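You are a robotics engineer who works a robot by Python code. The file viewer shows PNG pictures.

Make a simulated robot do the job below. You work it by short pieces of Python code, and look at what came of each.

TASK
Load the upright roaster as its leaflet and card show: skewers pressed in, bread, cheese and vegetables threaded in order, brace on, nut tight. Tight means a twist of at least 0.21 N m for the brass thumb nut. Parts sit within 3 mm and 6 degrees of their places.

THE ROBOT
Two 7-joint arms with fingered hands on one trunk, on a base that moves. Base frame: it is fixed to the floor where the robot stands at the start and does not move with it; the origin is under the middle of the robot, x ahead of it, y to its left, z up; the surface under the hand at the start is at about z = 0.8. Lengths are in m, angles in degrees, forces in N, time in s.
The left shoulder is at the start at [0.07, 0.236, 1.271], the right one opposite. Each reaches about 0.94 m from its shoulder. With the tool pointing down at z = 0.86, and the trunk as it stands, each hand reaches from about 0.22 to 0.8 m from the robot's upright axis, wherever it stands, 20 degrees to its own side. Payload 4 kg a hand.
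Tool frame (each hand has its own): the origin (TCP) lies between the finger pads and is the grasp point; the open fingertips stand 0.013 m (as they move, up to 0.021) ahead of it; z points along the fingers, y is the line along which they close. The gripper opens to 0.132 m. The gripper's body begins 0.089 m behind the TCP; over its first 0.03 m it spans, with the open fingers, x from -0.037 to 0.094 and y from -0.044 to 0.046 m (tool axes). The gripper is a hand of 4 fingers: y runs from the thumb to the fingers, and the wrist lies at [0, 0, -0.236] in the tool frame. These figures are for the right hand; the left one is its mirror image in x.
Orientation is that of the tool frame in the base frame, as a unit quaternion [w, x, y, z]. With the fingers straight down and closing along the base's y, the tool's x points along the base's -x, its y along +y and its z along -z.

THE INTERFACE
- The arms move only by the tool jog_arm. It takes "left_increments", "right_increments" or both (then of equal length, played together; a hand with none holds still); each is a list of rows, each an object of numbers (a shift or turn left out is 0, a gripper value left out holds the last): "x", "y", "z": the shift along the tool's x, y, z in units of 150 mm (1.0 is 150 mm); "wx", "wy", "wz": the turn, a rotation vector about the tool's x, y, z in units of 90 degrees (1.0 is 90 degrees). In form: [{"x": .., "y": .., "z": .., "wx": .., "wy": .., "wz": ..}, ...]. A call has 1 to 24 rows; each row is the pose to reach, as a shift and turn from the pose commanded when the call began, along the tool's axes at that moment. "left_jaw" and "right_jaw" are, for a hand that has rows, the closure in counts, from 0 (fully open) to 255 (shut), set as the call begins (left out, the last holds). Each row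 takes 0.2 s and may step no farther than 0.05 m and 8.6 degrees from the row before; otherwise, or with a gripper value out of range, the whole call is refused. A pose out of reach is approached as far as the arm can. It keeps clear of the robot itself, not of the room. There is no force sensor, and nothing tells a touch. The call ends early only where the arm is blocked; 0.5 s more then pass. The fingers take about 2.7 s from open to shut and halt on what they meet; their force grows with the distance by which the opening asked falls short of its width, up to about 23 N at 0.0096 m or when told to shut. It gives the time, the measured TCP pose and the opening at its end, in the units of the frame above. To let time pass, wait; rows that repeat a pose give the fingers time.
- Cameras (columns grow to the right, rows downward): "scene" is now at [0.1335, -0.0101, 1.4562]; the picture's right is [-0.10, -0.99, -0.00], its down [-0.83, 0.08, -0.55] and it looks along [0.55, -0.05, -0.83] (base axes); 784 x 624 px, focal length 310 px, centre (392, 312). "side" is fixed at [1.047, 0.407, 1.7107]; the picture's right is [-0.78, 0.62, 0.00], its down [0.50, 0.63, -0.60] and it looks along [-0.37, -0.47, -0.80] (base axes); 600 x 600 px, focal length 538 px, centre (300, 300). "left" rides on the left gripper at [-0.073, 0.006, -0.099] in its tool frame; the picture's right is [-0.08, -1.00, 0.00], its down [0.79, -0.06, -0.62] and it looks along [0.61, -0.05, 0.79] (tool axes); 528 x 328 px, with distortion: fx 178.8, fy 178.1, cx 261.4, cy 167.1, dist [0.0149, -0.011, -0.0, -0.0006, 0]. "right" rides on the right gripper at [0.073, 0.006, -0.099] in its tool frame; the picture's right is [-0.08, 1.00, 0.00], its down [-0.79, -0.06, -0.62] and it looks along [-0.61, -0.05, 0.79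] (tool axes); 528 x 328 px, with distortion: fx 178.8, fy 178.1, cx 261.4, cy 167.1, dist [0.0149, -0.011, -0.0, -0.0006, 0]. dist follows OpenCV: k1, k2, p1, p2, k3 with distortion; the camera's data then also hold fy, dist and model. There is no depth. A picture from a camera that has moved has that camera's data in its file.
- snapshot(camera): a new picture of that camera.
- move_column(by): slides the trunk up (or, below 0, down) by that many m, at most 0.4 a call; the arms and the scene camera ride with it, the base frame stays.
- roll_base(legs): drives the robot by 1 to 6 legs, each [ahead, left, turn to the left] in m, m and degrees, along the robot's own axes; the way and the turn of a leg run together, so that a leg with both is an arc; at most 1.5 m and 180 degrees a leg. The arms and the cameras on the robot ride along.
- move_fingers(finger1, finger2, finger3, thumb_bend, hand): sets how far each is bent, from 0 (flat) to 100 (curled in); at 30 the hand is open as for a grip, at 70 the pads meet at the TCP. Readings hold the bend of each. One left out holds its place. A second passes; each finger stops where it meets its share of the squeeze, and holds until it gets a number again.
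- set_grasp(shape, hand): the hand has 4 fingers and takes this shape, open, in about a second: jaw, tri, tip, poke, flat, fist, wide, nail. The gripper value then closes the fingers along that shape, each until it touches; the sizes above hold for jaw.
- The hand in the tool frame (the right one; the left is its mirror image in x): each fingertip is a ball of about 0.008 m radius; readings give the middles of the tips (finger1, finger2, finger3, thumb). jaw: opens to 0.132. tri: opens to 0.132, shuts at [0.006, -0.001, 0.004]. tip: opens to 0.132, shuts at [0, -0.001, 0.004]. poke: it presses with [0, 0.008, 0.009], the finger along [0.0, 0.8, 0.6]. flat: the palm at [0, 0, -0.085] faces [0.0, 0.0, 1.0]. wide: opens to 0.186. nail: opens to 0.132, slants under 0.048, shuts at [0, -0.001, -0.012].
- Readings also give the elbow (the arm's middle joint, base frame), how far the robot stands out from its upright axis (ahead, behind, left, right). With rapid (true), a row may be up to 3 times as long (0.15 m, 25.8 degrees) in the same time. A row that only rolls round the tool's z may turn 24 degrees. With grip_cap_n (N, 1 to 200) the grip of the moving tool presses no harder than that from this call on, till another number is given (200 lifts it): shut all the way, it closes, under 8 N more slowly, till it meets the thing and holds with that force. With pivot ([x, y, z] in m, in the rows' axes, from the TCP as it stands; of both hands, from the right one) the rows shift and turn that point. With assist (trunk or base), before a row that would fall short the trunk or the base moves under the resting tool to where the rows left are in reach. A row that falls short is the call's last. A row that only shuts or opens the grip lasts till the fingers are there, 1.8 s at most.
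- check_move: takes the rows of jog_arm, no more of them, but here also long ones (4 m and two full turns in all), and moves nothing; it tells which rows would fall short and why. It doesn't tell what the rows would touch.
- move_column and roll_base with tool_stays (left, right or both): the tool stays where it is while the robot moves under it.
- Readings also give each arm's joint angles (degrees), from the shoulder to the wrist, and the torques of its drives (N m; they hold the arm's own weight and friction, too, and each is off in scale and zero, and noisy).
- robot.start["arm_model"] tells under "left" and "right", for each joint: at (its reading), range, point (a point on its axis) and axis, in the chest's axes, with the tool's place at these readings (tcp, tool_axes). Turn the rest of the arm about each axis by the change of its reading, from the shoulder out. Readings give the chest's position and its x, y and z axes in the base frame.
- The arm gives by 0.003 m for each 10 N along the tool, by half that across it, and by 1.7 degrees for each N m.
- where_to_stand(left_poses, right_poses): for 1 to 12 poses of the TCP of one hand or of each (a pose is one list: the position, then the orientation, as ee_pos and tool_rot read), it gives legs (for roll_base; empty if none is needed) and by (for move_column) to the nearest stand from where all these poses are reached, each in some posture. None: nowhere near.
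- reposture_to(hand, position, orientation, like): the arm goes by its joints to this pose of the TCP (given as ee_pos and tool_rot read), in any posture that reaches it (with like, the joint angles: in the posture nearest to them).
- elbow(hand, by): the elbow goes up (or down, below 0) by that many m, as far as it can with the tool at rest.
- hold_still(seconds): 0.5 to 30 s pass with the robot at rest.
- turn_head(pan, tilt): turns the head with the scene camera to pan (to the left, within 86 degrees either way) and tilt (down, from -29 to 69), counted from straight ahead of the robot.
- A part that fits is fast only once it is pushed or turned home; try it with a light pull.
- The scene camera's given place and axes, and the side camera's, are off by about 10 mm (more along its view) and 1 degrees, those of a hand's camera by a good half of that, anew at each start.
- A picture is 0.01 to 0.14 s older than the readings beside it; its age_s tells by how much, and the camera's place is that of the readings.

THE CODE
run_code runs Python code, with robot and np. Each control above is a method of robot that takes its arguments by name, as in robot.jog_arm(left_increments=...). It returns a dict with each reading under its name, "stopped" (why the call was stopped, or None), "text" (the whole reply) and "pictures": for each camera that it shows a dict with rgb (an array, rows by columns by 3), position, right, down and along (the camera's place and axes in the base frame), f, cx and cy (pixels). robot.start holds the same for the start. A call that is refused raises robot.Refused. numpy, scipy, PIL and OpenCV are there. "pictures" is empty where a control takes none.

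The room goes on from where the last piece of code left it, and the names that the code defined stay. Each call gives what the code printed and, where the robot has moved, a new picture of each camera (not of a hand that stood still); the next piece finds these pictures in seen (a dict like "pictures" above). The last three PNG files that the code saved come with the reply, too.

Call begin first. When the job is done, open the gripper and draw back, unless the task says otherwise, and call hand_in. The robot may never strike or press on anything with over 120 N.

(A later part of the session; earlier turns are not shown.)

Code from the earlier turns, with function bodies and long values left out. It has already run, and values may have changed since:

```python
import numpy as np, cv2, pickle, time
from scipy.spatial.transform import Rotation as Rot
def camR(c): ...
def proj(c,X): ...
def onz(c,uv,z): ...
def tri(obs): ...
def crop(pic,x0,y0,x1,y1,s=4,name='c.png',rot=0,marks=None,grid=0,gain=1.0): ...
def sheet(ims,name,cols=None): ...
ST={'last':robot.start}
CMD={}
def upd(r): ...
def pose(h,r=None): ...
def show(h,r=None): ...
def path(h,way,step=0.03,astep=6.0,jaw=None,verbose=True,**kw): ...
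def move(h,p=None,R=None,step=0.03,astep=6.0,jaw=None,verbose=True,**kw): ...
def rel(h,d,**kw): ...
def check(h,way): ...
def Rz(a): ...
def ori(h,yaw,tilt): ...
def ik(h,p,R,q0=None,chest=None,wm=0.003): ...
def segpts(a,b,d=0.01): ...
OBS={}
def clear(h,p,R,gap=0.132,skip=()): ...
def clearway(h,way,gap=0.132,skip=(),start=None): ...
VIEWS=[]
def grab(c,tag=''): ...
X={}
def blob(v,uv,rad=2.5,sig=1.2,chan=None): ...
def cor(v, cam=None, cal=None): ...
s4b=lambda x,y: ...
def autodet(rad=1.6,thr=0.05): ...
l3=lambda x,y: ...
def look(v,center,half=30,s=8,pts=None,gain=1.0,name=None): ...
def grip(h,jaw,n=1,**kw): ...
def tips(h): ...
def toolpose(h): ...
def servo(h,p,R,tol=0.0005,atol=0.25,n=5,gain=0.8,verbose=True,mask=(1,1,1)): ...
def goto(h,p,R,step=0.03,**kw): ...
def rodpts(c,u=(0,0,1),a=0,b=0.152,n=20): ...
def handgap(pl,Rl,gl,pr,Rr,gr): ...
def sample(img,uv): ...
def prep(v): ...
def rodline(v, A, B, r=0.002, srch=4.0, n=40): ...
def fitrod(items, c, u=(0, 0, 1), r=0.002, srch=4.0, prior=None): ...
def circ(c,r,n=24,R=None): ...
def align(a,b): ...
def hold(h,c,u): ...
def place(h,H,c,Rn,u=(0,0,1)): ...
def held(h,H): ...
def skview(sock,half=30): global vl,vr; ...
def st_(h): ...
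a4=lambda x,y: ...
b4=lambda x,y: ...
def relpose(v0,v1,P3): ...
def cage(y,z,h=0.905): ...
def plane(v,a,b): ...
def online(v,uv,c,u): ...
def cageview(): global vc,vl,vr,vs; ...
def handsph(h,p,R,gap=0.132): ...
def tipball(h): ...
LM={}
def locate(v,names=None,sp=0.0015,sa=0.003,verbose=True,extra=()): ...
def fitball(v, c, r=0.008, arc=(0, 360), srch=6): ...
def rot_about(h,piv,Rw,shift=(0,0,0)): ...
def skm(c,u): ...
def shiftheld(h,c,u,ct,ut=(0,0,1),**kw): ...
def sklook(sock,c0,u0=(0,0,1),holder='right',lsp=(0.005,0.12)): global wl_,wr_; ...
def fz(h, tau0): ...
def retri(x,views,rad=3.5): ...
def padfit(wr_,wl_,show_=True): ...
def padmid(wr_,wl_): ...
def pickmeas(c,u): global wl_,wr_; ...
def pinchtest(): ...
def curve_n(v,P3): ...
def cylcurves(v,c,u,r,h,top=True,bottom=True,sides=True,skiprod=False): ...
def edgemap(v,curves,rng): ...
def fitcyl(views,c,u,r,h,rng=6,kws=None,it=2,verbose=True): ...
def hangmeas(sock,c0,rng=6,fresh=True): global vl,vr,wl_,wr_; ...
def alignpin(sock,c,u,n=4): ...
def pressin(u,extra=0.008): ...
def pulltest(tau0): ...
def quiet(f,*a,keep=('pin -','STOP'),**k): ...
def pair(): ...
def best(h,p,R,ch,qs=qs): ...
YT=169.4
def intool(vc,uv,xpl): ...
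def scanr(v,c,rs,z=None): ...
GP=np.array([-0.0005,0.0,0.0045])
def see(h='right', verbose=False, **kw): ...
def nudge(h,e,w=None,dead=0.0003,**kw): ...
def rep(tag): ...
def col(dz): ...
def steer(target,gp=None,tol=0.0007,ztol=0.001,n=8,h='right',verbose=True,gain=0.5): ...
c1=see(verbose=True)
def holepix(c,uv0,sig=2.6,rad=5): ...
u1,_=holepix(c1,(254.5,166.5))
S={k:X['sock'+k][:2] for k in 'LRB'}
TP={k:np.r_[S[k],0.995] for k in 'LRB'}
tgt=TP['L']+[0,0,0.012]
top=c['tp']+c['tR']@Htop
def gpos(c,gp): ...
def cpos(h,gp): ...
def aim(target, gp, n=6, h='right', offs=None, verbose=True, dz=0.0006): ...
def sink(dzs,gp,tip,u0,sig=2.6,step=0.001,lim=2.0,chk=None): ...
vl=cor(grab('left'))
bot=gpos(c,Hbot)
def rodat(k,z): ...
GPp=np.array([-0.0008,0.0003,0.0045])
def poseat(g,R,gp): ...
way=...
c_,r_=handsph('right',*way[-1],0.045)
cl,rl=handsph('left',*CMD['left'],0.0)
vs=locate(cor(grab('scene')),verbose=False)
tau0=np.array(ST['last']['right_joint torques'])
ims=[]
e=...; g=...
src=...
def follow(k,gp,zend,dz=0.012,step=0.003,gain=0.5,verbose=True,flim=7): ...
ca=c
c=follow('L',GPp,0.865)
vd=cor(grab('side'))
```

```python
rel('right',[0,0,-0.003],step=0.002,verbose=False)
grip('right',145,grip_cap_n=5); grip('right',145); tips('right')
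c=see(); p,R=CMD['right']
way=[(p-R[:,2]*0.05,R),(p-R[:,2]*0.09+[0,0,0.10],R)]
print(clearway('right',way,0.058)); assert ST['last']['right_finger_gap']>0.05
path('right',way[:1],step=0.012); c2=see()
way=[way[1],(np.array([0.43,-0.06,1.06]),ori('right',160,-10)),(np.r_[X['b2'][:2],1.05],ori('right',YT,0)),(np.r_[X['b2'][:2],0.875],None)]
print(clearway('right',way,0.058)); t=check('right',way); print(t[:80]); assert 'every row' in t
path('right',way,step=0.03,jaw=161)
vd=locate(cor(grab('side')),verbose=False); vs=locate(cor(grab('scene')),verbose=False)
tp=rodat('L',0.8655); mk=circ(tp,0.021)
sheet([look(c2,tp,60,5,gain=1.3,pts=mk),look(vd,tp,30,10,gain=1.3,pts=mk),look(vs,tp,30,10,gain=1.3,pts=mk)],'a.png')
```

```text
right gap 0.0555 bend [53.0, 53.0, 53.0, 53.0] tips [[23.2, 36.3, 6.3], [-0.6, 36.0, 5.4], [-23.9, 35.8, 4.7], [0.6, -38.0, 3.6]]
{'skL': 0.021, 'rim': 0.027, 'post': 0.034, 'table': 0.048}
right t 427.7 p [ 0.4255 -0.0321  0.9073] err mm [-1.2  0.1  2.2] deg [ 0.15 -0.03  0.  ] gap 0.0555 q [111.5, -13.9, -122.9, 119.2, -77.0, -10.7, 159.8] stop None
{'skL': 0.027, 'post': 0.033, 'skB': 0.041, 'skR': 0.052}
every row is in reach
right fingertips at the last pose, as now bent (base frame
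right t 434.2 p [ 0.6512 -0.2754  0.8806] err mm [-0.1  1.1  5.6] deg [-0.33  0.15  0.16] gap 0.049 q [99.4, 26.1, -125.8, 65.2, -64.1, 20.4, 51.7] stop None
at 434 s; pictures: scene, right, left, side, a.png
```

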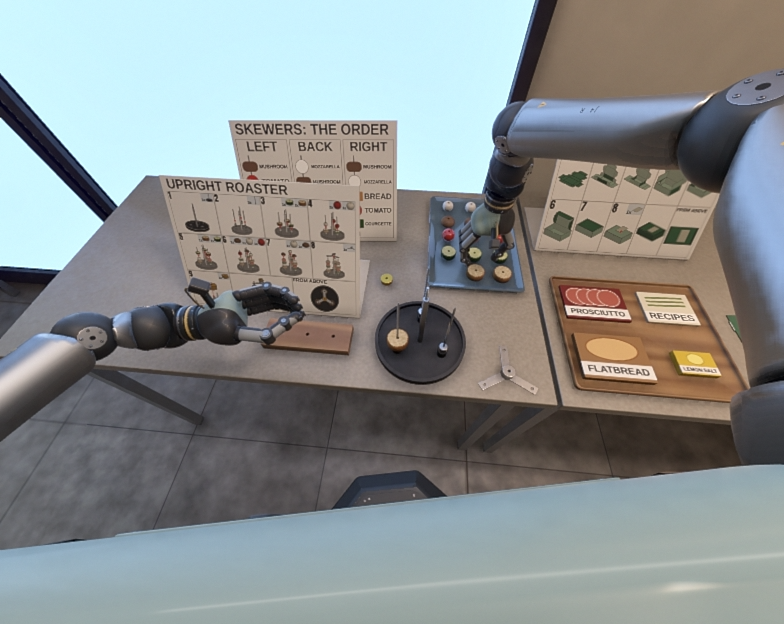

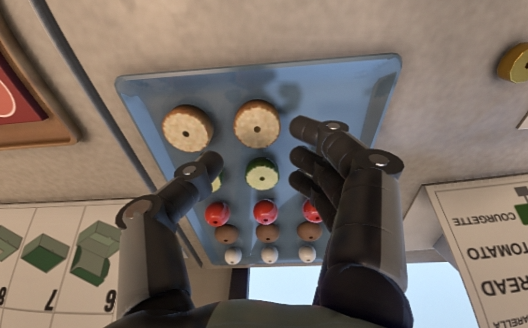

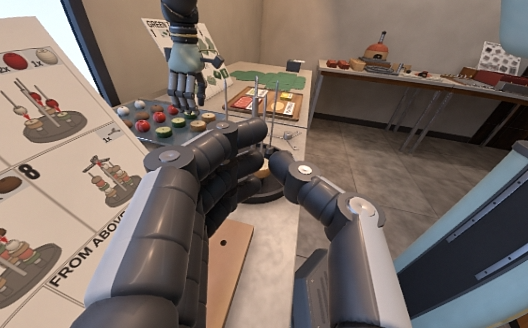

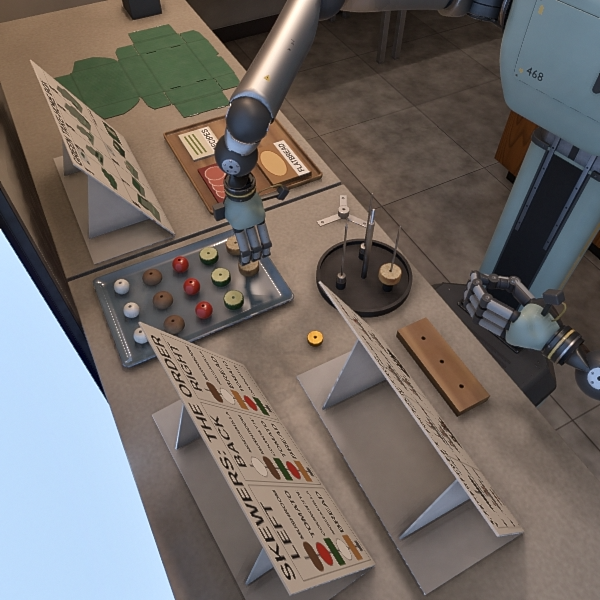

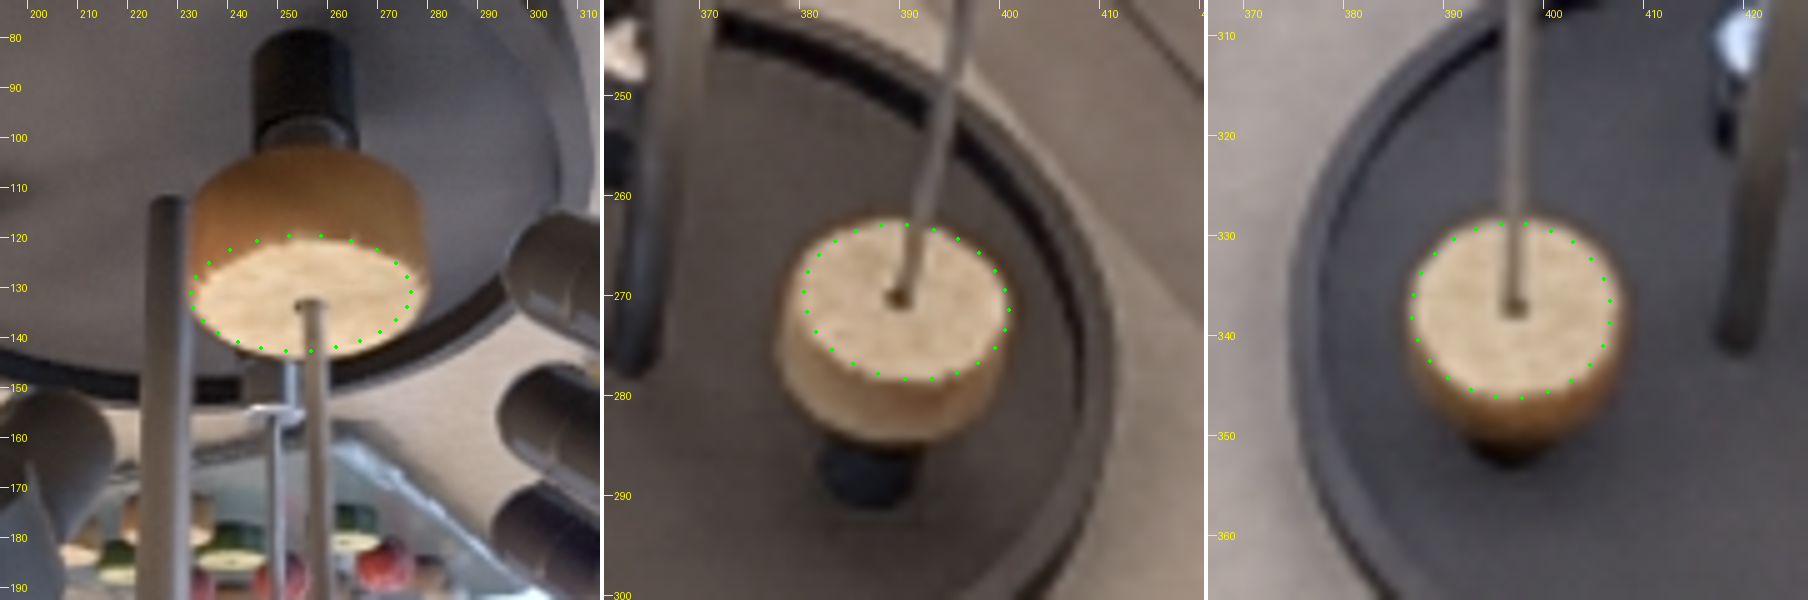

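```python
src='''
def settle(target,gp,offs,tol=0.0008,ztol=0.001,n=10,h='right',verbose=True,step=0.005):
    # keep the mean on the target and stop at the first landing that is close enough
    log=[]
    for i in range(n+1):
        c=see(h); offs.append(gpos(c,gp)-cpos(h,gp)); e=gpos(c,gp)-target; log.append((e*1e3).round(1).tolist())
        if (np.abs(e[:2]).max()<tol and abs(e[2])<ztol) or i==n: break
        d=np.array(target)-np.mean(offs[-5:],0)-0.15*e*(np.abs(e)<0.003)-cpos(h,gp)
        if np.abs(d).max()<0.0003: d=d-0.0003*np.sign(e)
        rel(h,d,step=step,verbose=False)
    if verbose: print('settle',len(log),log[-3:])
    return c,e
def around(k,zb,jaw,tol=0.0008):
    tg=X[k]; grip('right',jaw,grip_cap_n=5); offs=[]
    z1=tg[2]+0.016
    c,e=settle(np.r_[tg[:2],z1],GP,offs,tol=0.0012,ztol=0.003,n=5,step=0.012); assert np.abs(e[:2]).max()<0.003
    c,e=settle(np.r_[tg[:2],(z1+zb)/2],GP,offs,tol=0.002,ztol=0.003,n=3,step=0.004); assert np.abs(e[:2]).max()<0.003
    c,e=settle(np.r_[tg[:2],zb],GP,offs,tol=tol,ztol=0.001,n=12,step=0.004); assert np.abs(e).max()<0.003
    return c
HELD={}
def take(k,c0,hgt,cap=5,sig=2.6):
    LM.pop(k,None); u0,_=blob(c0,proj(c0,X[k]),5,sig)
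    for i in range(3): grip('right',255,grip_cap_n=cap)
    c1=see(); u1,_=blob(c1,u0,7,sig)
    rel('right',[0,0,0.012],step=0.003,verbose=False); rel('right',[0,0,0.035],step=0.01,verbose=False); tips('right')
    c2=see(); u2,_=blob(c2,u0 if u1 is None else u1,7,sig); print('hole px',u0,u1,u2)
    u=c0['tR'].T@np.array([0,0,1.]); top=c0['tR'].T@(onz(c0,u2,X[k][2])-c0['tp'])
    HELD.update(k=k,top=top,u=u,bot=top-u*hgt,px=u2,h=hgt,sig=sig); print('top in tool',(top*1e3).round(1))
    return c0,c1,c2
'''
open('lib10.py','w').write(src); exec(src)
c0=around('b2',0.818,161); cs=take('b2',c0,0.021)
sheet([crop(x,200,105,330,215,4,None,grid=10) for x in cs],'a.png')
way=[(np.r_[X['b2'][:2],1.05],ori('right',YT,0)),(np.array([0.58,-0.20,1.05]),ori('right',255,0)),(np.r_[S['B'],1.05],ori('right',342,0))]
print(check('right',way)[:100])
q=ST['last']['right_joint angles']
for w in way+[poseat(rodat('B',0.935),ori('right',342,0),GPp),poseat(rodat('B',0.935),ori('right',342,-32),GPp),poseat(rodat('B',0.86),ori('right',342,-32),GPp)]:
    o=ik('right',*w,q0=q); q=o[0]; print(o,{k:round(v,3) for k,v in clear('right',*w,0.045).items() if v<0.03})
```

```text
settle 4 [[-0.3, -0.6, -4.6], [-1.9, -0.0, -3.3], [0.8, 0.4, -2.9]]
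settle 2 [[0.9, 0.4, 9.0], [0.6, 0.0, -0.6]]
settle 3 [[0.6, 0.0, 11.4], [-0.8, 0.2, -1.9], [0.3, 0.8, -0.7]]
right gap 0.0339 bend [66.0, 58.0, 64.0, 57.0] tips [[23.1, 15.1, 4.9], [-0.1, 28.3, 5.7], [-23.1, 18.7, 5.3], [-0.5, -30.4, 3.0]]
hole px [254.5625 166.3125] [254.5625 165.5625] [254.3125 165.5625]
top in tool [ 0.4 -0.7 -4.2]
every row is in reach
right fingertips at the last pose, as now bent (base frame): [[0.542, -0.134, 
(array([ 119.6,   23. , -134.8,   67.3,  -70.6,   37.2,   50.6]), np.float64(0.0), np.float64(0.0), np.float64(12.2), array([ 0.37, -0.35,  1.4 ])) {}
(array([ 124.8,   26.3, -128.6,   90.8,  -67.9,   30.5,  -15.1]), np.float64(0.0), np.float64(0.0), np.float64(16.1), array([ 0.35, -0.36,  1.43])) {}
(array([ 126.3,   21.2, -123.4,  101.8,  -64.7,   29.1,  -84.8]), np.float64(0.0), np.float64(0.0), np.float64(19.3), array([ 0.35, -0.33,  1.44])) {}
(array([ 110.8,   21.9, -121.5,  100. ,  -63.6,   15.1,  -85.8]), np.float64(0.0), np.float64(0.0), np.float64(20.4), array([ 0.39, -0.34,  1.36])) {'post': np.float64(0.025), 'skB': np.float64(0.018)}
(array([ 106.5,    7.5, -140. ,   66.2,  -60.8,   64.4, -106.9]), np.float64(0.0), np.float64(0.0), np.float64(7.0), array([ 0.41, -0.26,  1.34])) {'post': np.float64(0.028), 'skB': np.float64(0.018)}
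(array([  96.6,    5.8, -139.2,   58.5,  -60.6,   60.2, -109.8]), np.float64(0.0), np.float64(0.0), np.float64(7.8), array([ 0.42, -0.25,  1.28])) {'post': np.float64(0.028), 'rim': np.float64(0.022), 'skB': np.float64(0.017)}
at 444 s; pictures: scene, right, left, side, a.png
```

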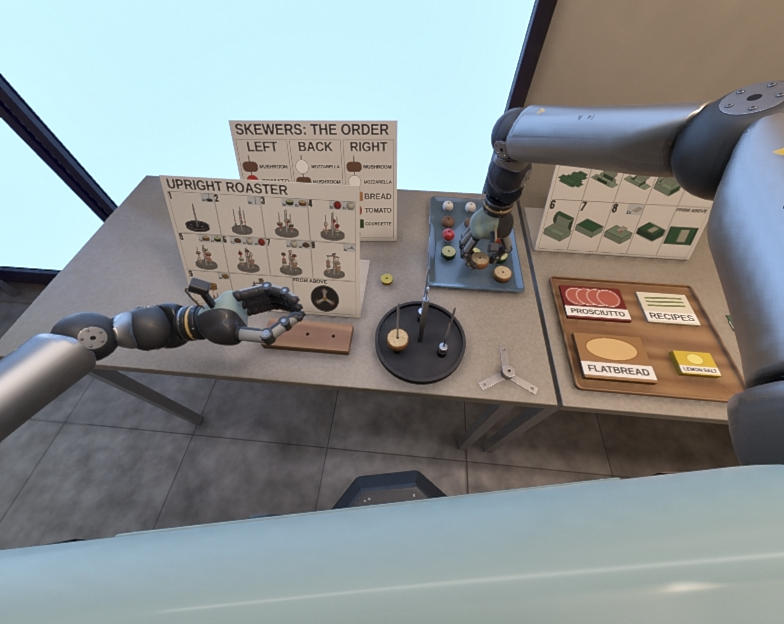

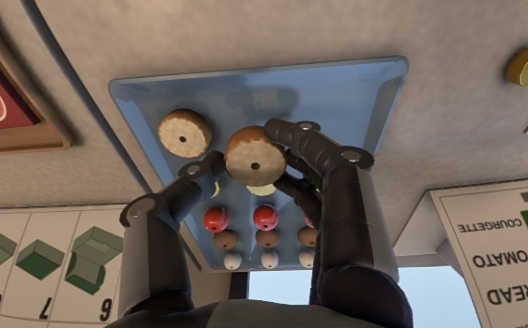

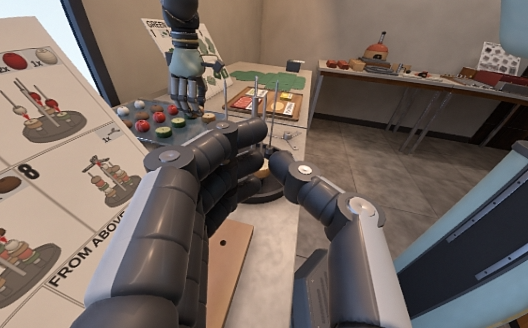

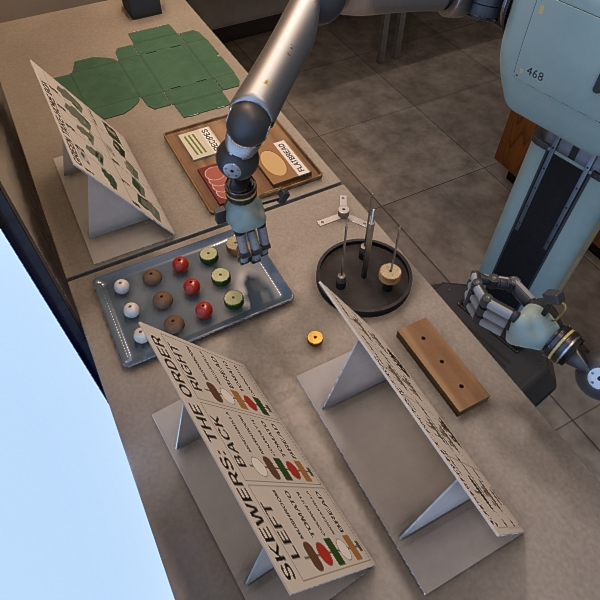

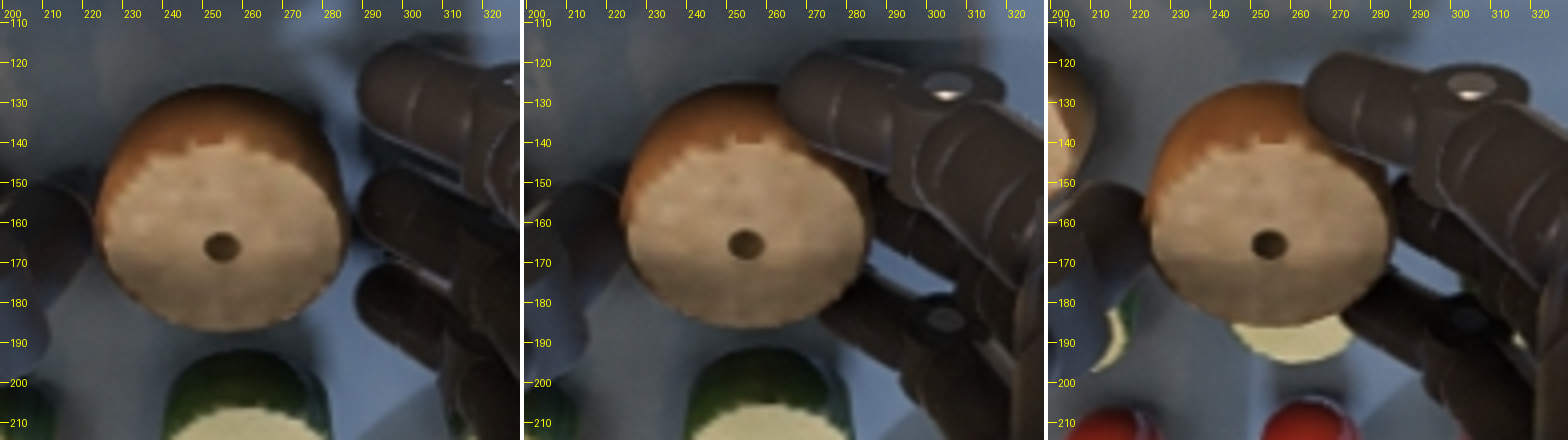

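```python
MT={}
for h in ('right','left'):
    P_=[];Q_=[]
    for v in VIEWS:
        if v['cam']==h:
            p,R=pose(h,v['read']); vc=cor(v); P_.append(R.T@(vc['position']-p)); Q_.append(R.T@camR(vc))
    P_=np.array(P_); MT[h]=(np.median(P_,0),Rot.from_matrix(np.array(Q_)).mean().as_matrix()); print(h,len(P_),MT[h][0],(P_.std(0)*1e3).round(2))
src='''
def see(h='right',verbose=False,**kw):
    c=locate(cor(grab(h)),verbose=verbose,**kw); c['tR']=camR(c)@MT[h][1].T; c['tp']=c['position']-c['tR']@MT[h][0]
    if len(VIEWS)>400: del VIEWS[100:200]
    return c
'''
open('lib10.py','a').write(src); exec(src)
def fixtool(c,h='right'): c['tR']=camR(c)@MT[h][1].T; c['tp']=c['position']-c['tR']@MT[h][0]
fixtool(c0); fixtool(c1)
print('first bread top',c1['tR'].T@(onz(c1,u1,0.826)-c1['tp']))
top=c0['tR'].T@(onz(c0,HELD['px'],0.826)-c0['tp']); HELD.update(top=top,bot=top-HELD['u']*0.021); print(top)
path('right',way,step=0.03,astep=8)
c=see(verbose=True); tgt=TP['B']+[0,0,0.012]; e=tgt-gpos(c,HELD['bot']); rel('right',e,step=0.008,verbose=False)
c=see(verbose=True); vs=locate(cor(grab('scene'))); vd=locate(cor(grab('side')),verbose=False); vl=locate(cor(grab('left')))
top=gpos(c,HELD['top']); bot=gpos(c,HELD['bot']); print((bot-TP['B'])*1e3)
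mk=np.vstack([circ(top,0.0215),[top],segpts(X['sockB'],TP['B']),segpts(X['sockL'],TP['L']),segpts(X['sockR'],TP['R'])])
sheet([look(c,bot,90,4,pts=mk),look(vs,bot,30,12,pts=mk,gain=1.3),look(vl,bot,40,9,pts=np.vstack([mk,circ(bot,0.0215)]),gain=1.3)],'a.png')
```

```text
Traceback (most recent call last):
  File "code105", line 6, in <module>
    p,R=pose(h,v['read']); vc=cor(v); P_.append(R.T@(vc['position']-p)); Q_.append(R.T@camR(vc))
               ~^^^^^^^^
KeyError: 'read'
at 444 s; pictures: none, as the robot has not moved
```

```python
MT={}
for h in ('right','left'):
    P_=[];Q_=[]
    for v in VIEWS:
        if v.get('cam')==h and 'read' in v:
            p,R=pose(h,v['read']); vc=cor(v); P_.append(R.T@(vc['position']-p)); Q_.append(R.T@camR(vc))
    P_=np.array(P_); MT[h]=(np.median(P_,0),Rot.from_matrix(np.array(Q_)).mean().as_matrix()); print(h,len(P_),MT[h][0],(P_.std(0)*1e3).round(2))
src='''
def see(h='right',verbose=False,**kw):
    c=locate(cor(grab(h)),verbose=verbose,**kw); c['tR']=camR(c)@MT[h][1].T; c['tp']=c['position']-c['tR']@MT[h][0]
    if len(VIEWS)>500: del VIEWS[300:400]
    return c
'''
open('lib10.py','a').write(src); exec(src)
def fixtool(c,h='right'): c['tR']=camR(c)@MT[h][1].T; c['tp']=c['position']-c['tR']@MT[h][0]
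fixtool(c0); fixtool(c1)
print('first bread top',c1['tR'].T@(onz(c1,u1,0.826)-c1['tp']))
top=c0['tR'].T@(onz(c0,HELD['px'],0.826)-c0['tp']); HELD.update(top=top,bot=top-HELD['u']*0.021); print(top)
path('right',way,step=0.03,astep=8)
c=see(verbose=True); tgt=TP['B']+[0,0,0.012]; e=tgt-gpos(c,HELD['bot']); rel('right',e,step=0.008,verbose=False)
c=see(verbose=True); vs=locate(cor(grab('scene'))); vd=locate(cor(grab('side')),verbose=False); vl=locate(cor(grab('left')))
top=gpos(c,HELD['top']); bot=gpos(c,HELD['bot']); print((bot-TP['B'])*1e3)
mk=np.vstack([circ(top,0.0215),[top],segpts(X['sockB'],TP['B']),segpts(X['sockL'],TP['L']),segpts(X['sockR'],TP['R'])])
sheet([look(c,bot,90,4,pts=mk),look(vs,bot,30,12,pts=mk,gain=1.3),look(vl,bot,40,9,pts=np.vstack([mk,circ(bot,0.0215)]),gain=1.3)],'a.png')
```

```text
right 216 [ 0.0771  0.0115 -0.1035] [0.96 0.83 0.74]
left 109 [-0.0722  0.0061 -0.0933] [0.66 0.89 1.  ]
first bread top [-0.001  -0.     -0.0035]
[-0.0001  0.0002 -0.0035]
right t 450.9 p [ 0.525  -0.1109  1.0517] err mm [-0.5  2.9  1.7] deg [ 0.13  0.1  -0.06] gap 0.034 q [129.3, 19.7, -127.0, 103.4, -60.1, 30.8, -82.1] stop None
locate right {'nut': 0.6, 'brace': 0.2, 'hB': 0.5, 'hR': 0.9, 'k0': 0.4, 'k1': 0.1, 'k2': 0.2} shift [ 0.2 -0.2 -1.5] [-0.26  0.12 -0.59]
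locate right {'nut': 0.9, 'brace': 0.3, 'hB': 0.6, 'hR': 0.3, 'k0': 0.6, 'k1': 0.4, 'k2': 1.0} shift [ 0.4 -1.2 -0.8] [-0.15 -0.03 -0.07]
locate scene {'b3': 0.1, 'c2': 0.1, 'c3': 0.2, 'm2': 0.2, 'm3': 0.3, 'nut': 0.1, 'brace': 0.4, 'hL': 0.2, 'hB': 0.1, 'hR': 0.9, 'k0': 0.0, 'k1': 0.1} shift [ 0.5 -0.1 -0.1] [ 0.01  0.03 -0.03]
locate left {'c1': 0.1, 'k0': 0.1} shift [-1.4 -1.5  0.1] [-0.03  0.11  0.03]
[ 0.1063  0.0933 12.3441]
at 452 s; pictures: scene, right, left, side
```

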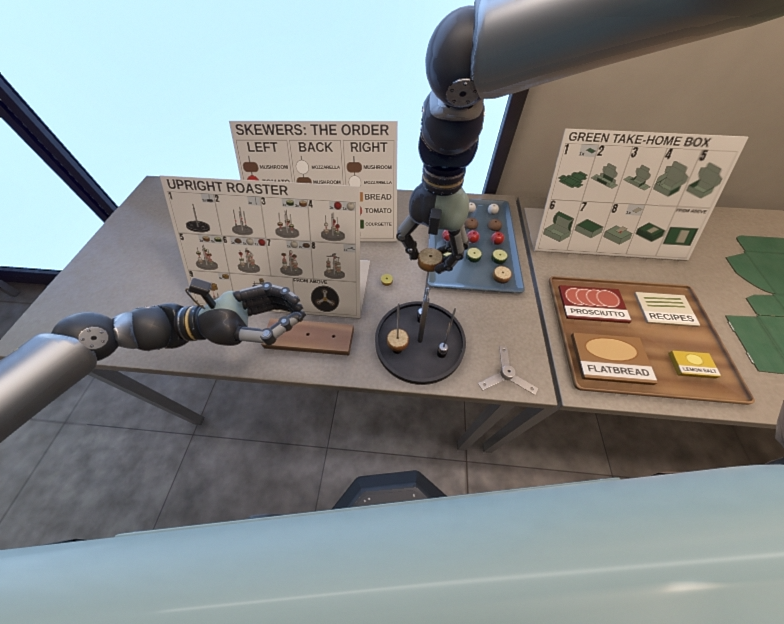

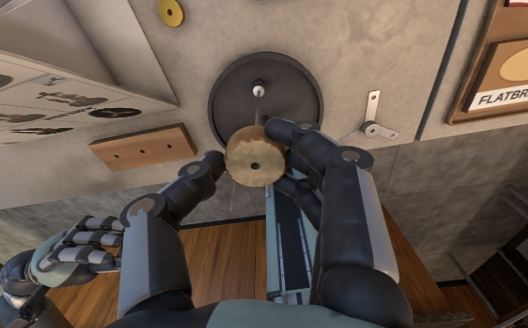

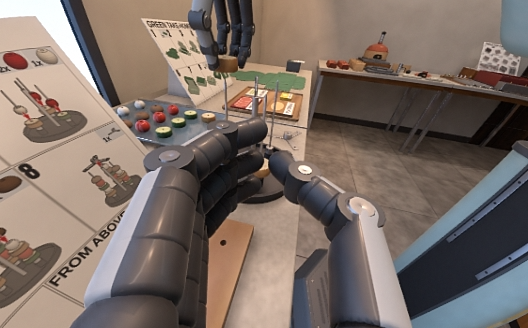

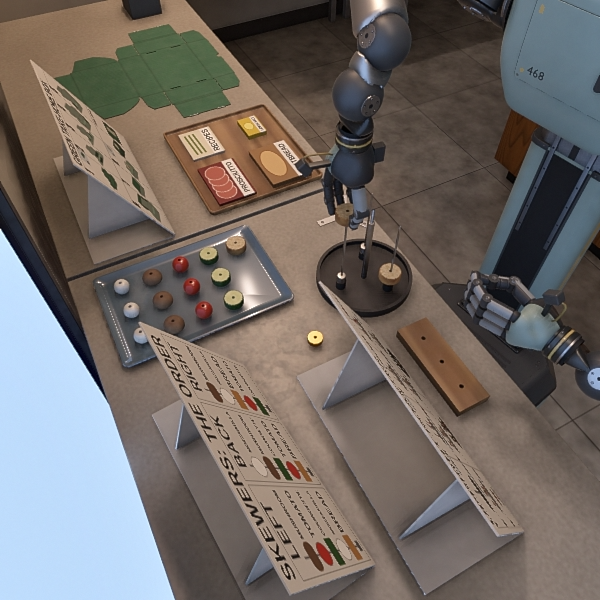

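View /workdir/runs/start0/a.png

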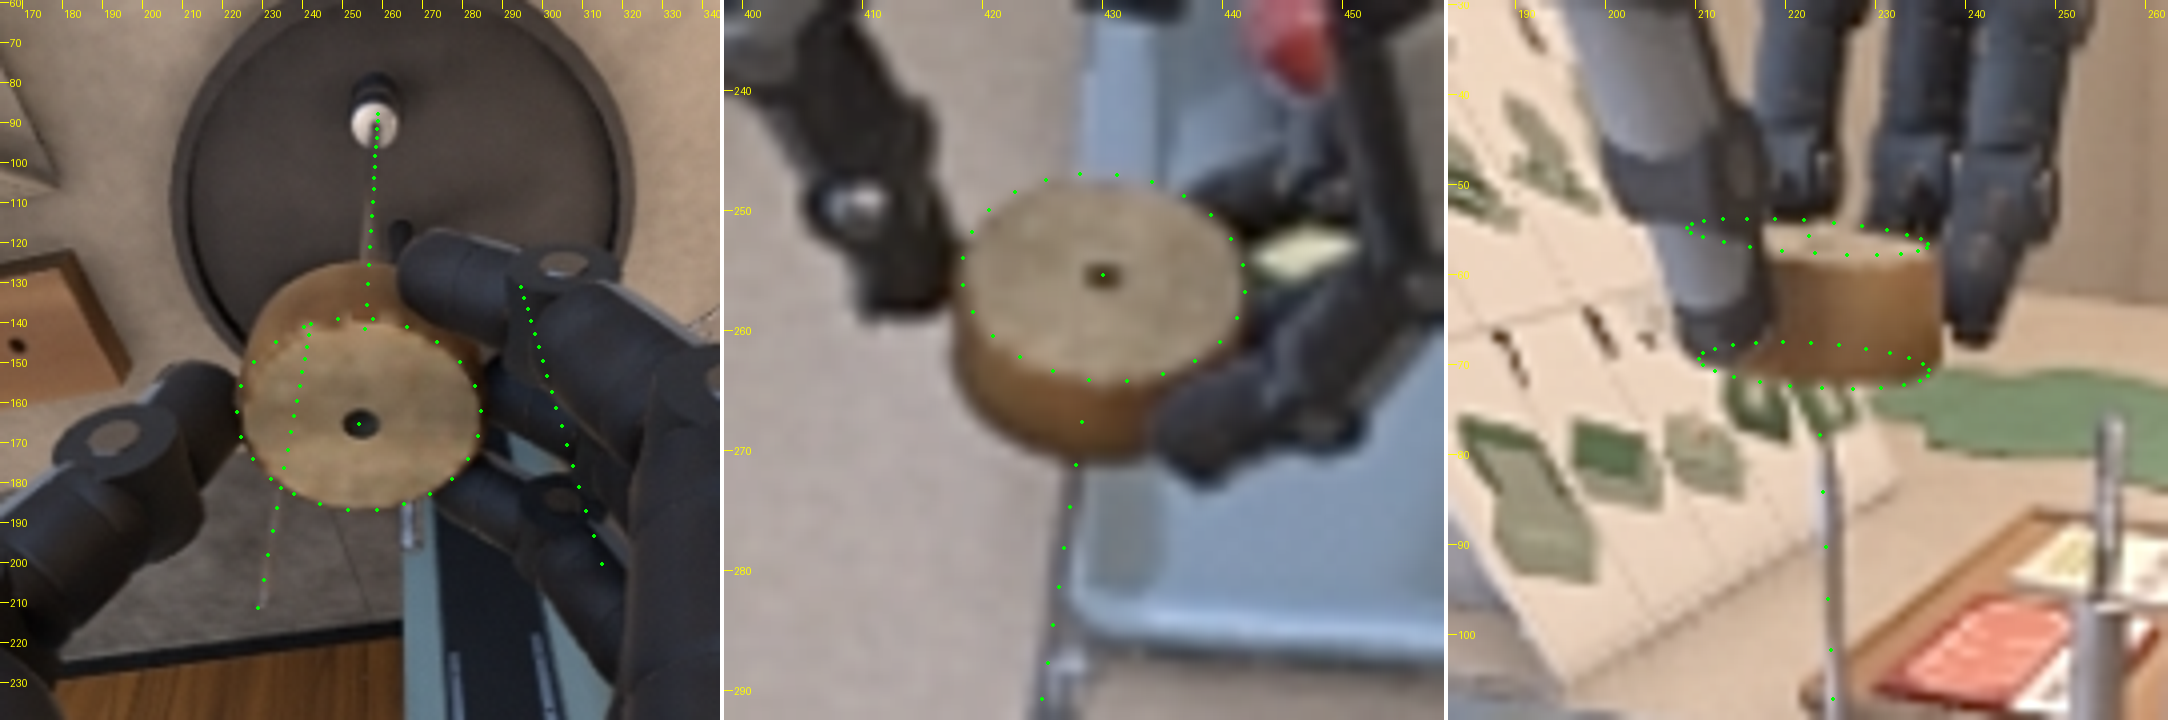

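```python
TP['B']=TP['B']+[0,0.0006,0]
src='''
NP=[0]
def pic(ims,cols=None):
    NP[0]+=1; sheet(ims,'p%d.png'%NP[0],cols)
def enter(k,depth=0.014,chk=None,lim=2.0,n=6):
    gp=HELD['bot']; c,offs=aim(TP[k]+[0,0,0.005],gp,n=n,verbose=False,dz=0.001)
    u0,_=blob(c,HELD['px'],5,HELD['sig']); print('aim',((gpos(c,gp)-TP[k])*1e3).round(1),'sd',(np.std(offs,0)*1e3).round(1),'hole px',u0,HELD['px'])
    z=0.005; log=[]; tau0=np.array(ST['last']['right_joint torques']); ok=True
    while z>-depth+1e-4:
        z=max(-depth,z-0.004); m=np.mean(offs[-5:],0); m[2]=np.mean(offs[:n+1],0)[2]
        rel('right',TP[k]+[0,0,z]-m-cpos('right',gp),step=0.001,verbose=False); c=see(); offs.append(gpos(c,gp)-cpos('right',gp))
        u,s=blob(c,u0,6,HELD['sig']); d=None if u is None else (u-u0).round(1).tolist()
        log.append((((gpos(c,gp)-TP[k])*1e3).round(1).tolist(),d,float(fz('right',tau0)[2])))
        if d is None or abs(d[1])>lim or abs(d[0])>lim+1.5 or log[-1][2]>6: ok=False; break
    print('enter',ok,log); return c,ok
def lean(k,yaw,z,gp,to=32):
    for i in range(2): upd(robot.move_fingers(finger1=54,finger3=54,hand='right'))
    for t in (to/3,to*2/3,to):
        c=see(); e=rodat(k,z)-gpos(c,gp); g=cpos('right',gp)+0.5*np.clip(e,-0.003,0.003)
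        move('right',*poseat(g,ori('right',yaw,-t),gp),astep=2.5,verbose=False)
    return see()
def letgo(jaw,back=0.05):
    grip('right',jaw,grip_cap_n=5); grip('right',jaw); tips('right'); p,R=CMD['right']; c=see()
    move('right',p-R[:,2]*back,R,step=0.012,verbose=False); return c,see()
'''
open('lib10.py','a').write(src); exec(src)
c,ok=enter('B')
if ok:
    GPp=np.r_[HELD['top'][:2],0.0045]; cb=follow('B',GPp,0.935); tips('right')
    pic([look(c,gpos(c,GPp),55,5,gain=1.3),look(cb,gpos(cb,GPp),55,5,gain=1.3)])
```

```text
aim [ 0.  -1.   4.5] sd [0.6 0.9 0.7] hole px [254.3125 165.4375] [254.3125 165.5625]
enter True [([-0.2, 0.8, 0.9], [0.0, 0.0], -0.1), ([0.6, 0.9, -2.8], [0.0, 0.0], 0.6), ([1.1, 0.3, -6.4], [0.0, 0.0], -0.0), ([0.8, 1.0, -9.7], [0.0, 0.0], -0.9), ([-0.2, -1.2, -13.3], [0.0, 0.0], -1.0)]
follow [([-0.8, 0.3], 0.982, -0.3), ([-0.2, -1.1], 0.97, -1.2), ([-0.3, 1.8], 0.958, 0.4), ([1.6, -0.5], 0.947, -0.6), ([-1.3, 0.4], 0.934, 0.1)]
right gap 0.0339 bend [66.0, 58.0, 64.0, 57.0] tips [[23.1, 15.1, 4.9], [0.5, 29.3, 4.2], [-22.8, 18.3, 5.1], [0.0, -31.1, 2.7]]
at 468 s; pictures: scene, right, side, p1.png
```

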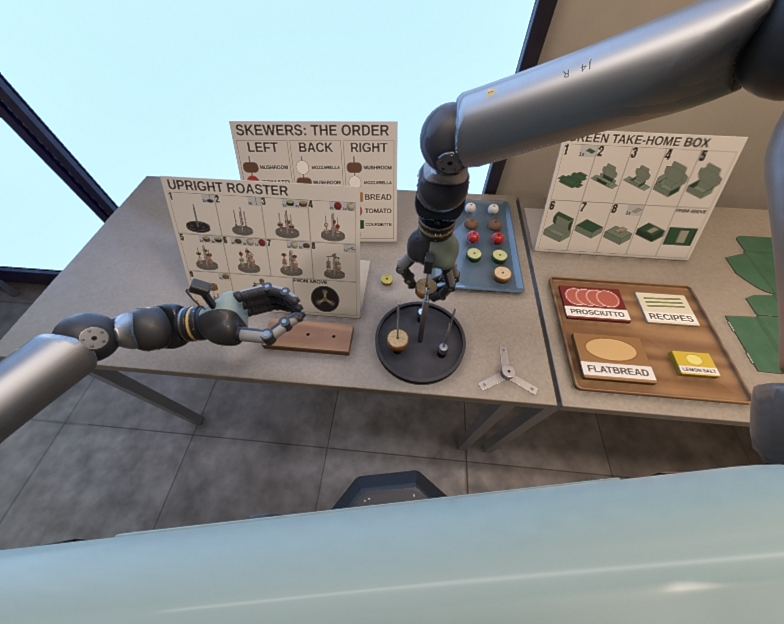

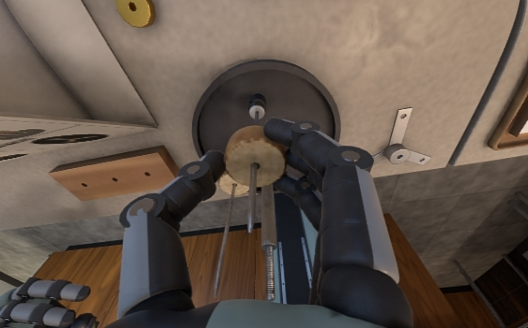

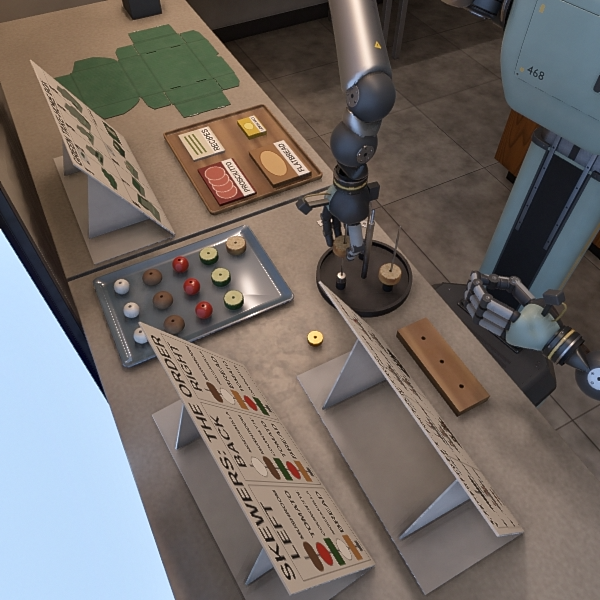

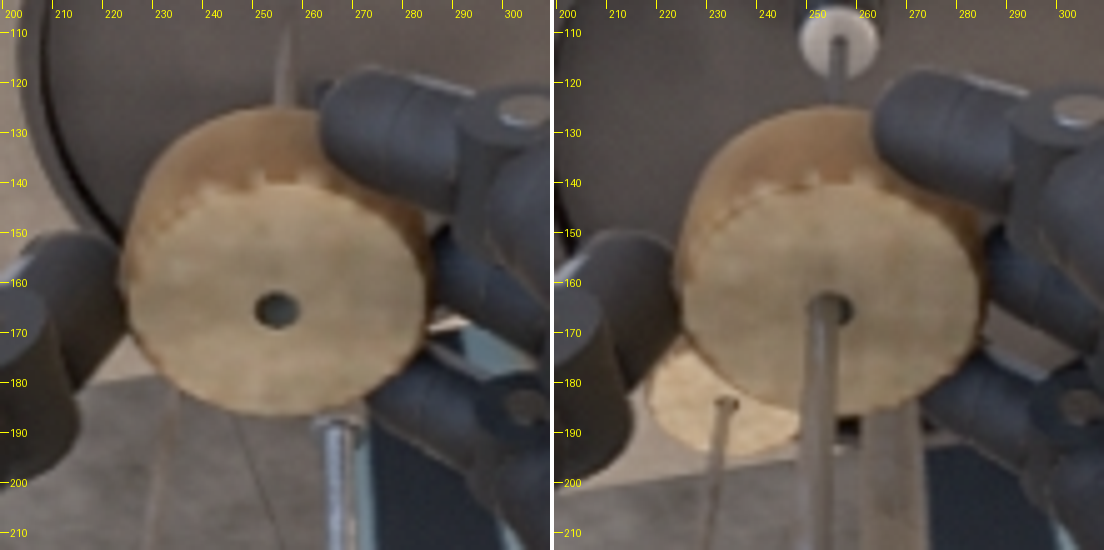

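```python
g=cpos('right',GPp)
way=[poseat(g,ori('right',342,-t),GPp) for t in (10,20,32)]+[poseat([g[0],g[1],0.86],ori('right',342,-32),GPp)]
t=check('right',way); print(t[:60],clearway('right',way,0.045)); assert 'every row' in t
ca=lean('B',342,0.935,GPp); tips('right')
cb=follow('B',GPp,0.862)
assert abs(gpos(cb,GPp)[2]-0.862)<0.005
cc,cd=letgo(145)
tp=rodat('B',0.866); mk=circ(tp,0.021)
pic([look(ca,gpos(ca,GPp),60,4,gain=1.3),look(cb,gpos(cb,GPp),60,4,gain=1.3),look(cd,tp,60,4,gain=1.3,pts=mk)])
```

```text
every row is in reach
right fingertips at the last pose, as  {'skB': 0.018, 'rim': 0.021, 'post': 0.027, 'table': 0.038}
right gap 0.0503 bend [56.0, 58.0, 54.0, 57.0] tips [[23.4, 31.0, 4.8], [0.2, 28.9, 4.8], [-22.9, 34.5, 5.3], [-0.3, -30.0, 3.0]]
follow [([-0.7, 0.7], 0.924, 0.1), ([-0.1, 0.6], 0.913, 0.7), ([-0.2, -0.6], 0.901, -2.9), ([0.3, 0.4], 0.889, 3.0), ([-0.4, 0.4], 0.877, -0.1), ([0.8, 0.4], 0.864, -1.7)]
right gap 0.057 bend [53.0, 53.0, 52.0, 53.0] tips [[22.3, 36.8, 5.6], [-0.4, 35.7, 5.7], [-23.0, 37.2, 4.9], [0.0, -38.0, 3.8]]
at 486 s; pictures: scene, right, side, p2.png
```

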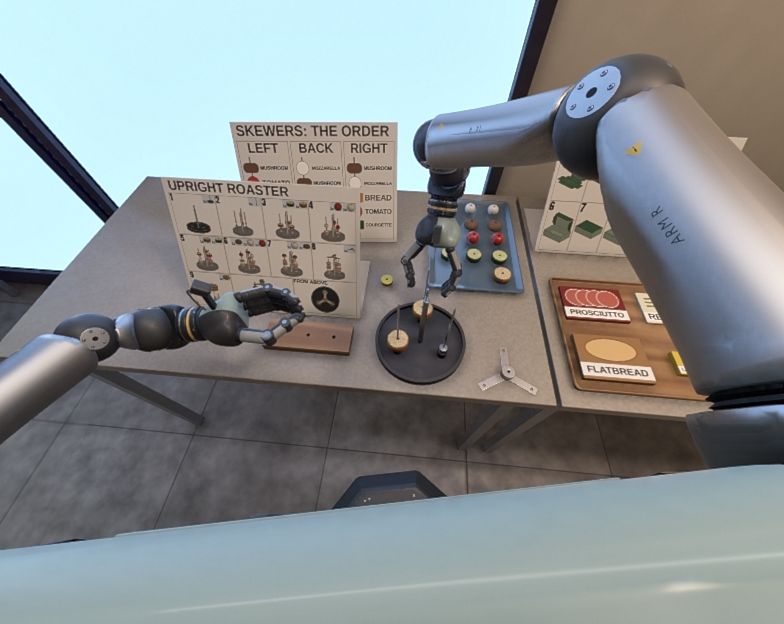

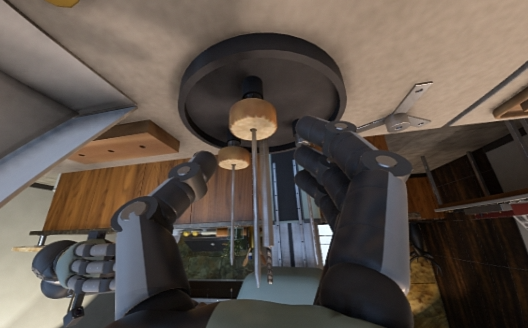

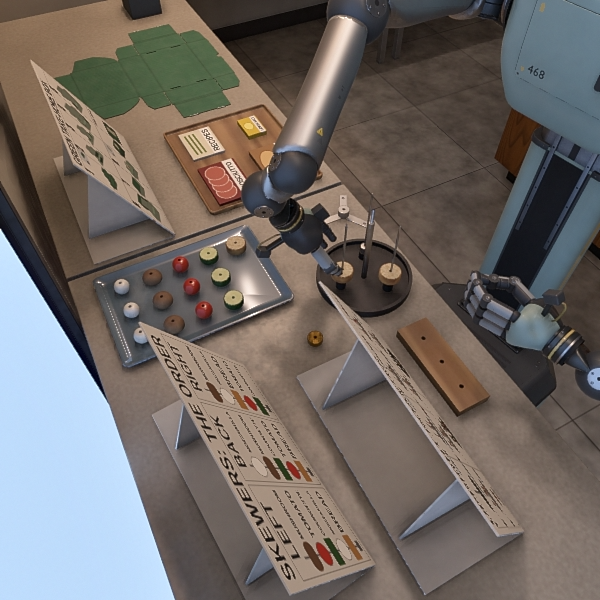

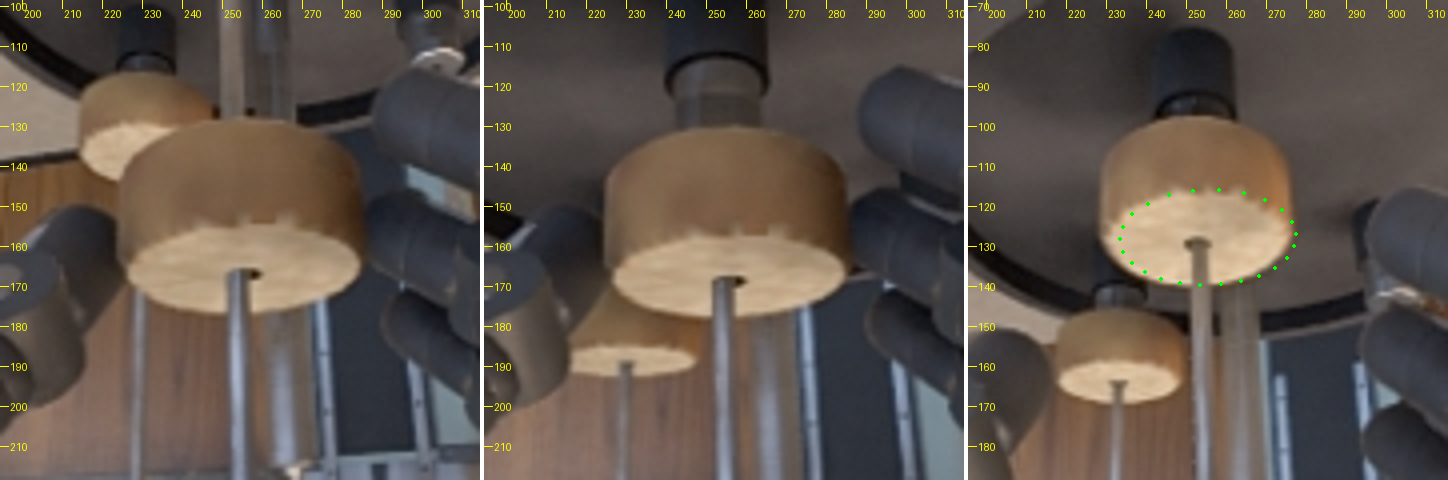

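```python
src='''
def basepos(): return np.array(ST['last']['robot x, y, heading'],float)
def roll_to(x,y=0.0):
    b=basepos(); d=Rz(-b[2])[:2,:2]@(np.array([x,y])-b[:2])
    r=upd(robot.roll_base(legs=[[float(d[0]),float(d[1]),float(-b[2])]])); b2=basepos(); D=Rz(b2[2]-b[2])
    print('base',b2,r.get('stopped'))
    for h in ('left','right'):
        p,R=CMD[h]; CMD[h]=(np.r_[b2[:2],0]+D@(p-np.r_[b[:2],0]),D@R)
    if r.get('stopped'): raise RuntimeError(r['stopped'])
def safe(h,way,gap=0.055,mn=0.012,skip=(),**kw):
    cl=clearway(h,way,gap,skip); t=check(h,way)
    if 'every row' not in t or min(cl.values())<mn: print(cl,t[:600]); raise RuntimeError('way refused')
    return path(h,way,verbose=False,**kw)
'''
open('lib10.py','a').write(src); exec(src)
p,R=CMD['right']
safe('right',[(p-R[:,2]*0.04+[0,0,0.05],R),(np.array([0.59,-0.19,1.05]),ori('right',320,-10))],astep=8)
safe('right',[(np.array([0.60,-0.22,1.05]),ori('right',245,0)),(np.array([0.62,-0.22,1.05]),ori('right',YT,0))],astep=8,jaw=166)
LPARK=(np.array([0.27,0.28,1.10]),ori('left',-60,90)); safe('left',[LPARK],gap=0.0); show('left')
print(ST['last']['chest position'],ST['last']['stands out'])
roll_to(0.075); show('right'); show('left')
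safe('right',[(np.r_[X['c1'][:2],0.98],ori('right',YT,0)),(np.r_[X['c1'][:2],0.875],None)]); show('right')
c=see(verbose=True)
pic([crop(c,100,20,420,328,3,None,marks=[proj(c,X[k]) for k in LM if k[0] in 'bct' and len(k)==2],grid=20)])
```

```text
{'skB': 0.028, 'post': 0.06, 'rim': 0.077, 'skR': 0.084} right hand would fall short: row 2 (row 2: joint 3 at its end (1 is at the shoulder); short by 0.044 m and 0.0 degrees; another posture of the arm reaches the last pose; with assist the robot looks for a place from which the rows are in reach)
right fingertips at the last pose, as now bent (base frame): [[0.582, -0.231, 1.042], [0.565, -0.216, 1.045], [0.547, -0.202, 1.05], [0.613, -0.16, 1.047]]
Traceback (most recent call last):
  File "code109", line 17, in <module>
    safe('right',[(p-R[:,2]*0.04+[0,0,0.05],R),(np.array([0.59,-0.19,1.05]),ori('right',320,-10))],astep=8)
    ~~~~^^^^^^^^^^^^^^^^^^^^^^^^^^^^^^^^^^^^^^^^^^^^^^^^^^^^^^^^^^^^^^^^^^^^^^^^^^^^^^^^^^^^^^^^^^^^^^^^^^^
RuntimeError: way refused
at 486 s; pictures: scene, side
```

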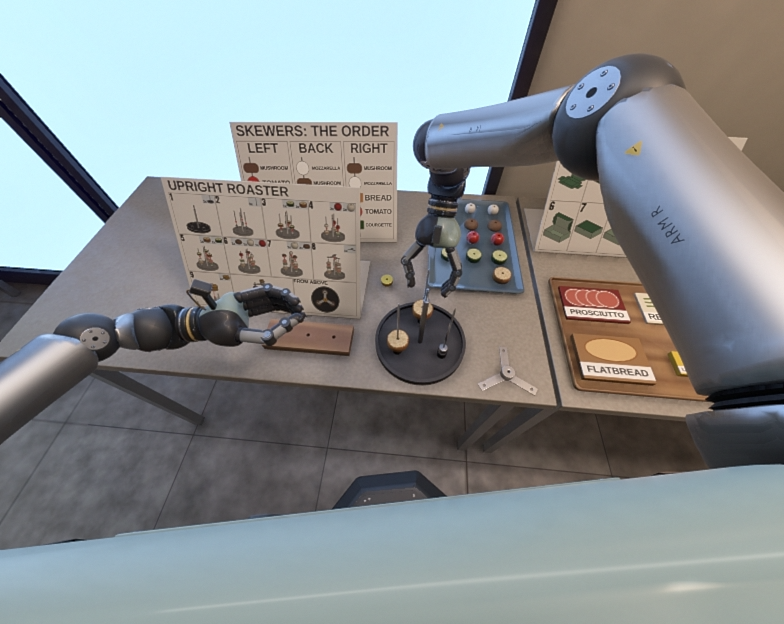

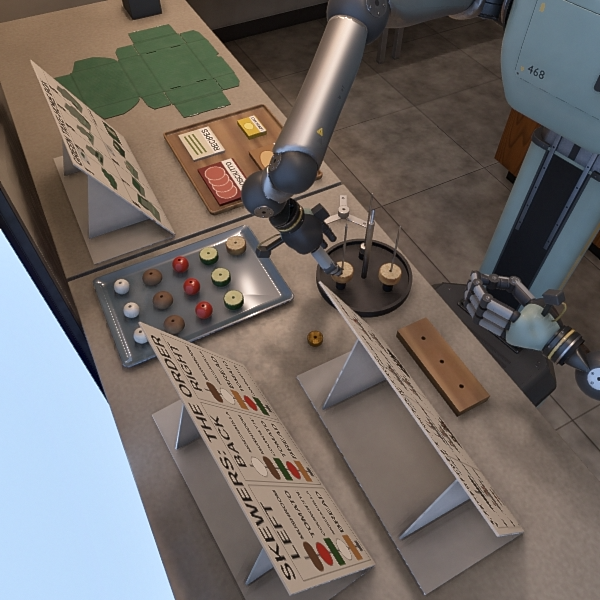

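```python
show('right'); p,R=CMD['right']
safe('right',[(np.array([0.575,-0.135,0.915]),ori('right',342,-15)),(np.array([0.595,-0.16,0.95]),ori('right',335,0)),(np.array([0.59,-0.19,1.05]),ori('right',320,0))],astep=5); show('right')
safe('right',[(np.array([0.60,-0.22,1.05]),ori('right',245,0)),(np.array([0.62,-0.22,1.05]),ori('right',YT,0))],astep=8,jaw=166)
LPARK=(np.array([0.27,0.28,1.10]),ori('left',-60,90)); safe('left',[LPARK],gap=0.0); show('left')
print(ST['last']['chest position'],ST['last']['stands out'])
roll_to(0.075); show('right'); show('left')
safe('right',[(np.r_[X['c1'][:2],0.98],ori('right',YT,0)),(np.r_[X['c1'][:2],0.875],None)]); show('right')
c=see(verbose=True)
pic([crop(c,100,20,420,328,3,None,marks=[proj(c,X[k]) for k in LM if k[0] in 'bct' and len(k)==2],grid=20)])
```

```text
right t 485.7 p [ 0.5525 -0.1238  0.9107] err mm [-2.5  1.8  2.3] deg [ 0.04 -0.02 -0.21] gap 0.0574 q [101.0, 3.7, -143.8, 55.5, -62.4, 67.7, -113.1] stop None
right t 488.7 p [ 0.5906 -0.1878  1.0486] err mm [ 0.6  2.2 -1.4] deg [ 0.08  0.22 -0.13] gap 0.0574 q [121.0, 25.7, -122.8, 87.5, -72.9, 28.4, -81.8] stop None
left t 495.9 p [0.2686 0.281  1.0994] err mm [-1.4  1.  -0.6] deg [0.22 0.06 0.13] gap 0.0036 q [-16.0, 120.8, -79.8, 137.4, 72.3, 52.9, 149.5] stop None
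[0.0017, 0.0019, 1.264] [0.673, 0.288, 0.618, 0.444]
base [0.0729 0.0016 0.1   ] None
right t 497.6 p [ 0.692  -0.2164  1.0532] err mm [-1.6 -0.4  3.2] deg [-0.22  0.14  0.06] gap 0.0462 q [119.4, 25.2, -124.7, 79.3, -74.3, 29.7, 60.6] stop None
left t 497.6 p [0.3417 0.2837 1.0989] err mm [-1.   0.3 -1.1] deg [ 0.26  0.13 -0.01] gap 0.0036 q [-15.9, 120.7, -79.9, 137.3, 72.4, 53.2, 149.5] stop None
right t 500.0 p [ 0.7293 -0.22    0.8775] err mm [ 0.4 -0.2  2.5] deg [-0.22  0.14  0.16] gap 0.0462 q [98.8, 19.8, -127.0, 63.7, -62.3, 21.9, 57.2] stop None
locate right {'b3': 0.4, 'c1': 0.7, 'c2': 0.3, 'c3': 0.3, 't1': 0.5, 't3': 0.4, 'm1': 0.2, 'm2': 0.3, 'z1': 0.0, 'z2': 0.1} shift [-1.2 -1.   1.4] [ 0.09  0.07 -0.08]
at 500 s; pictures: scene, right, left, side, p3.png
```

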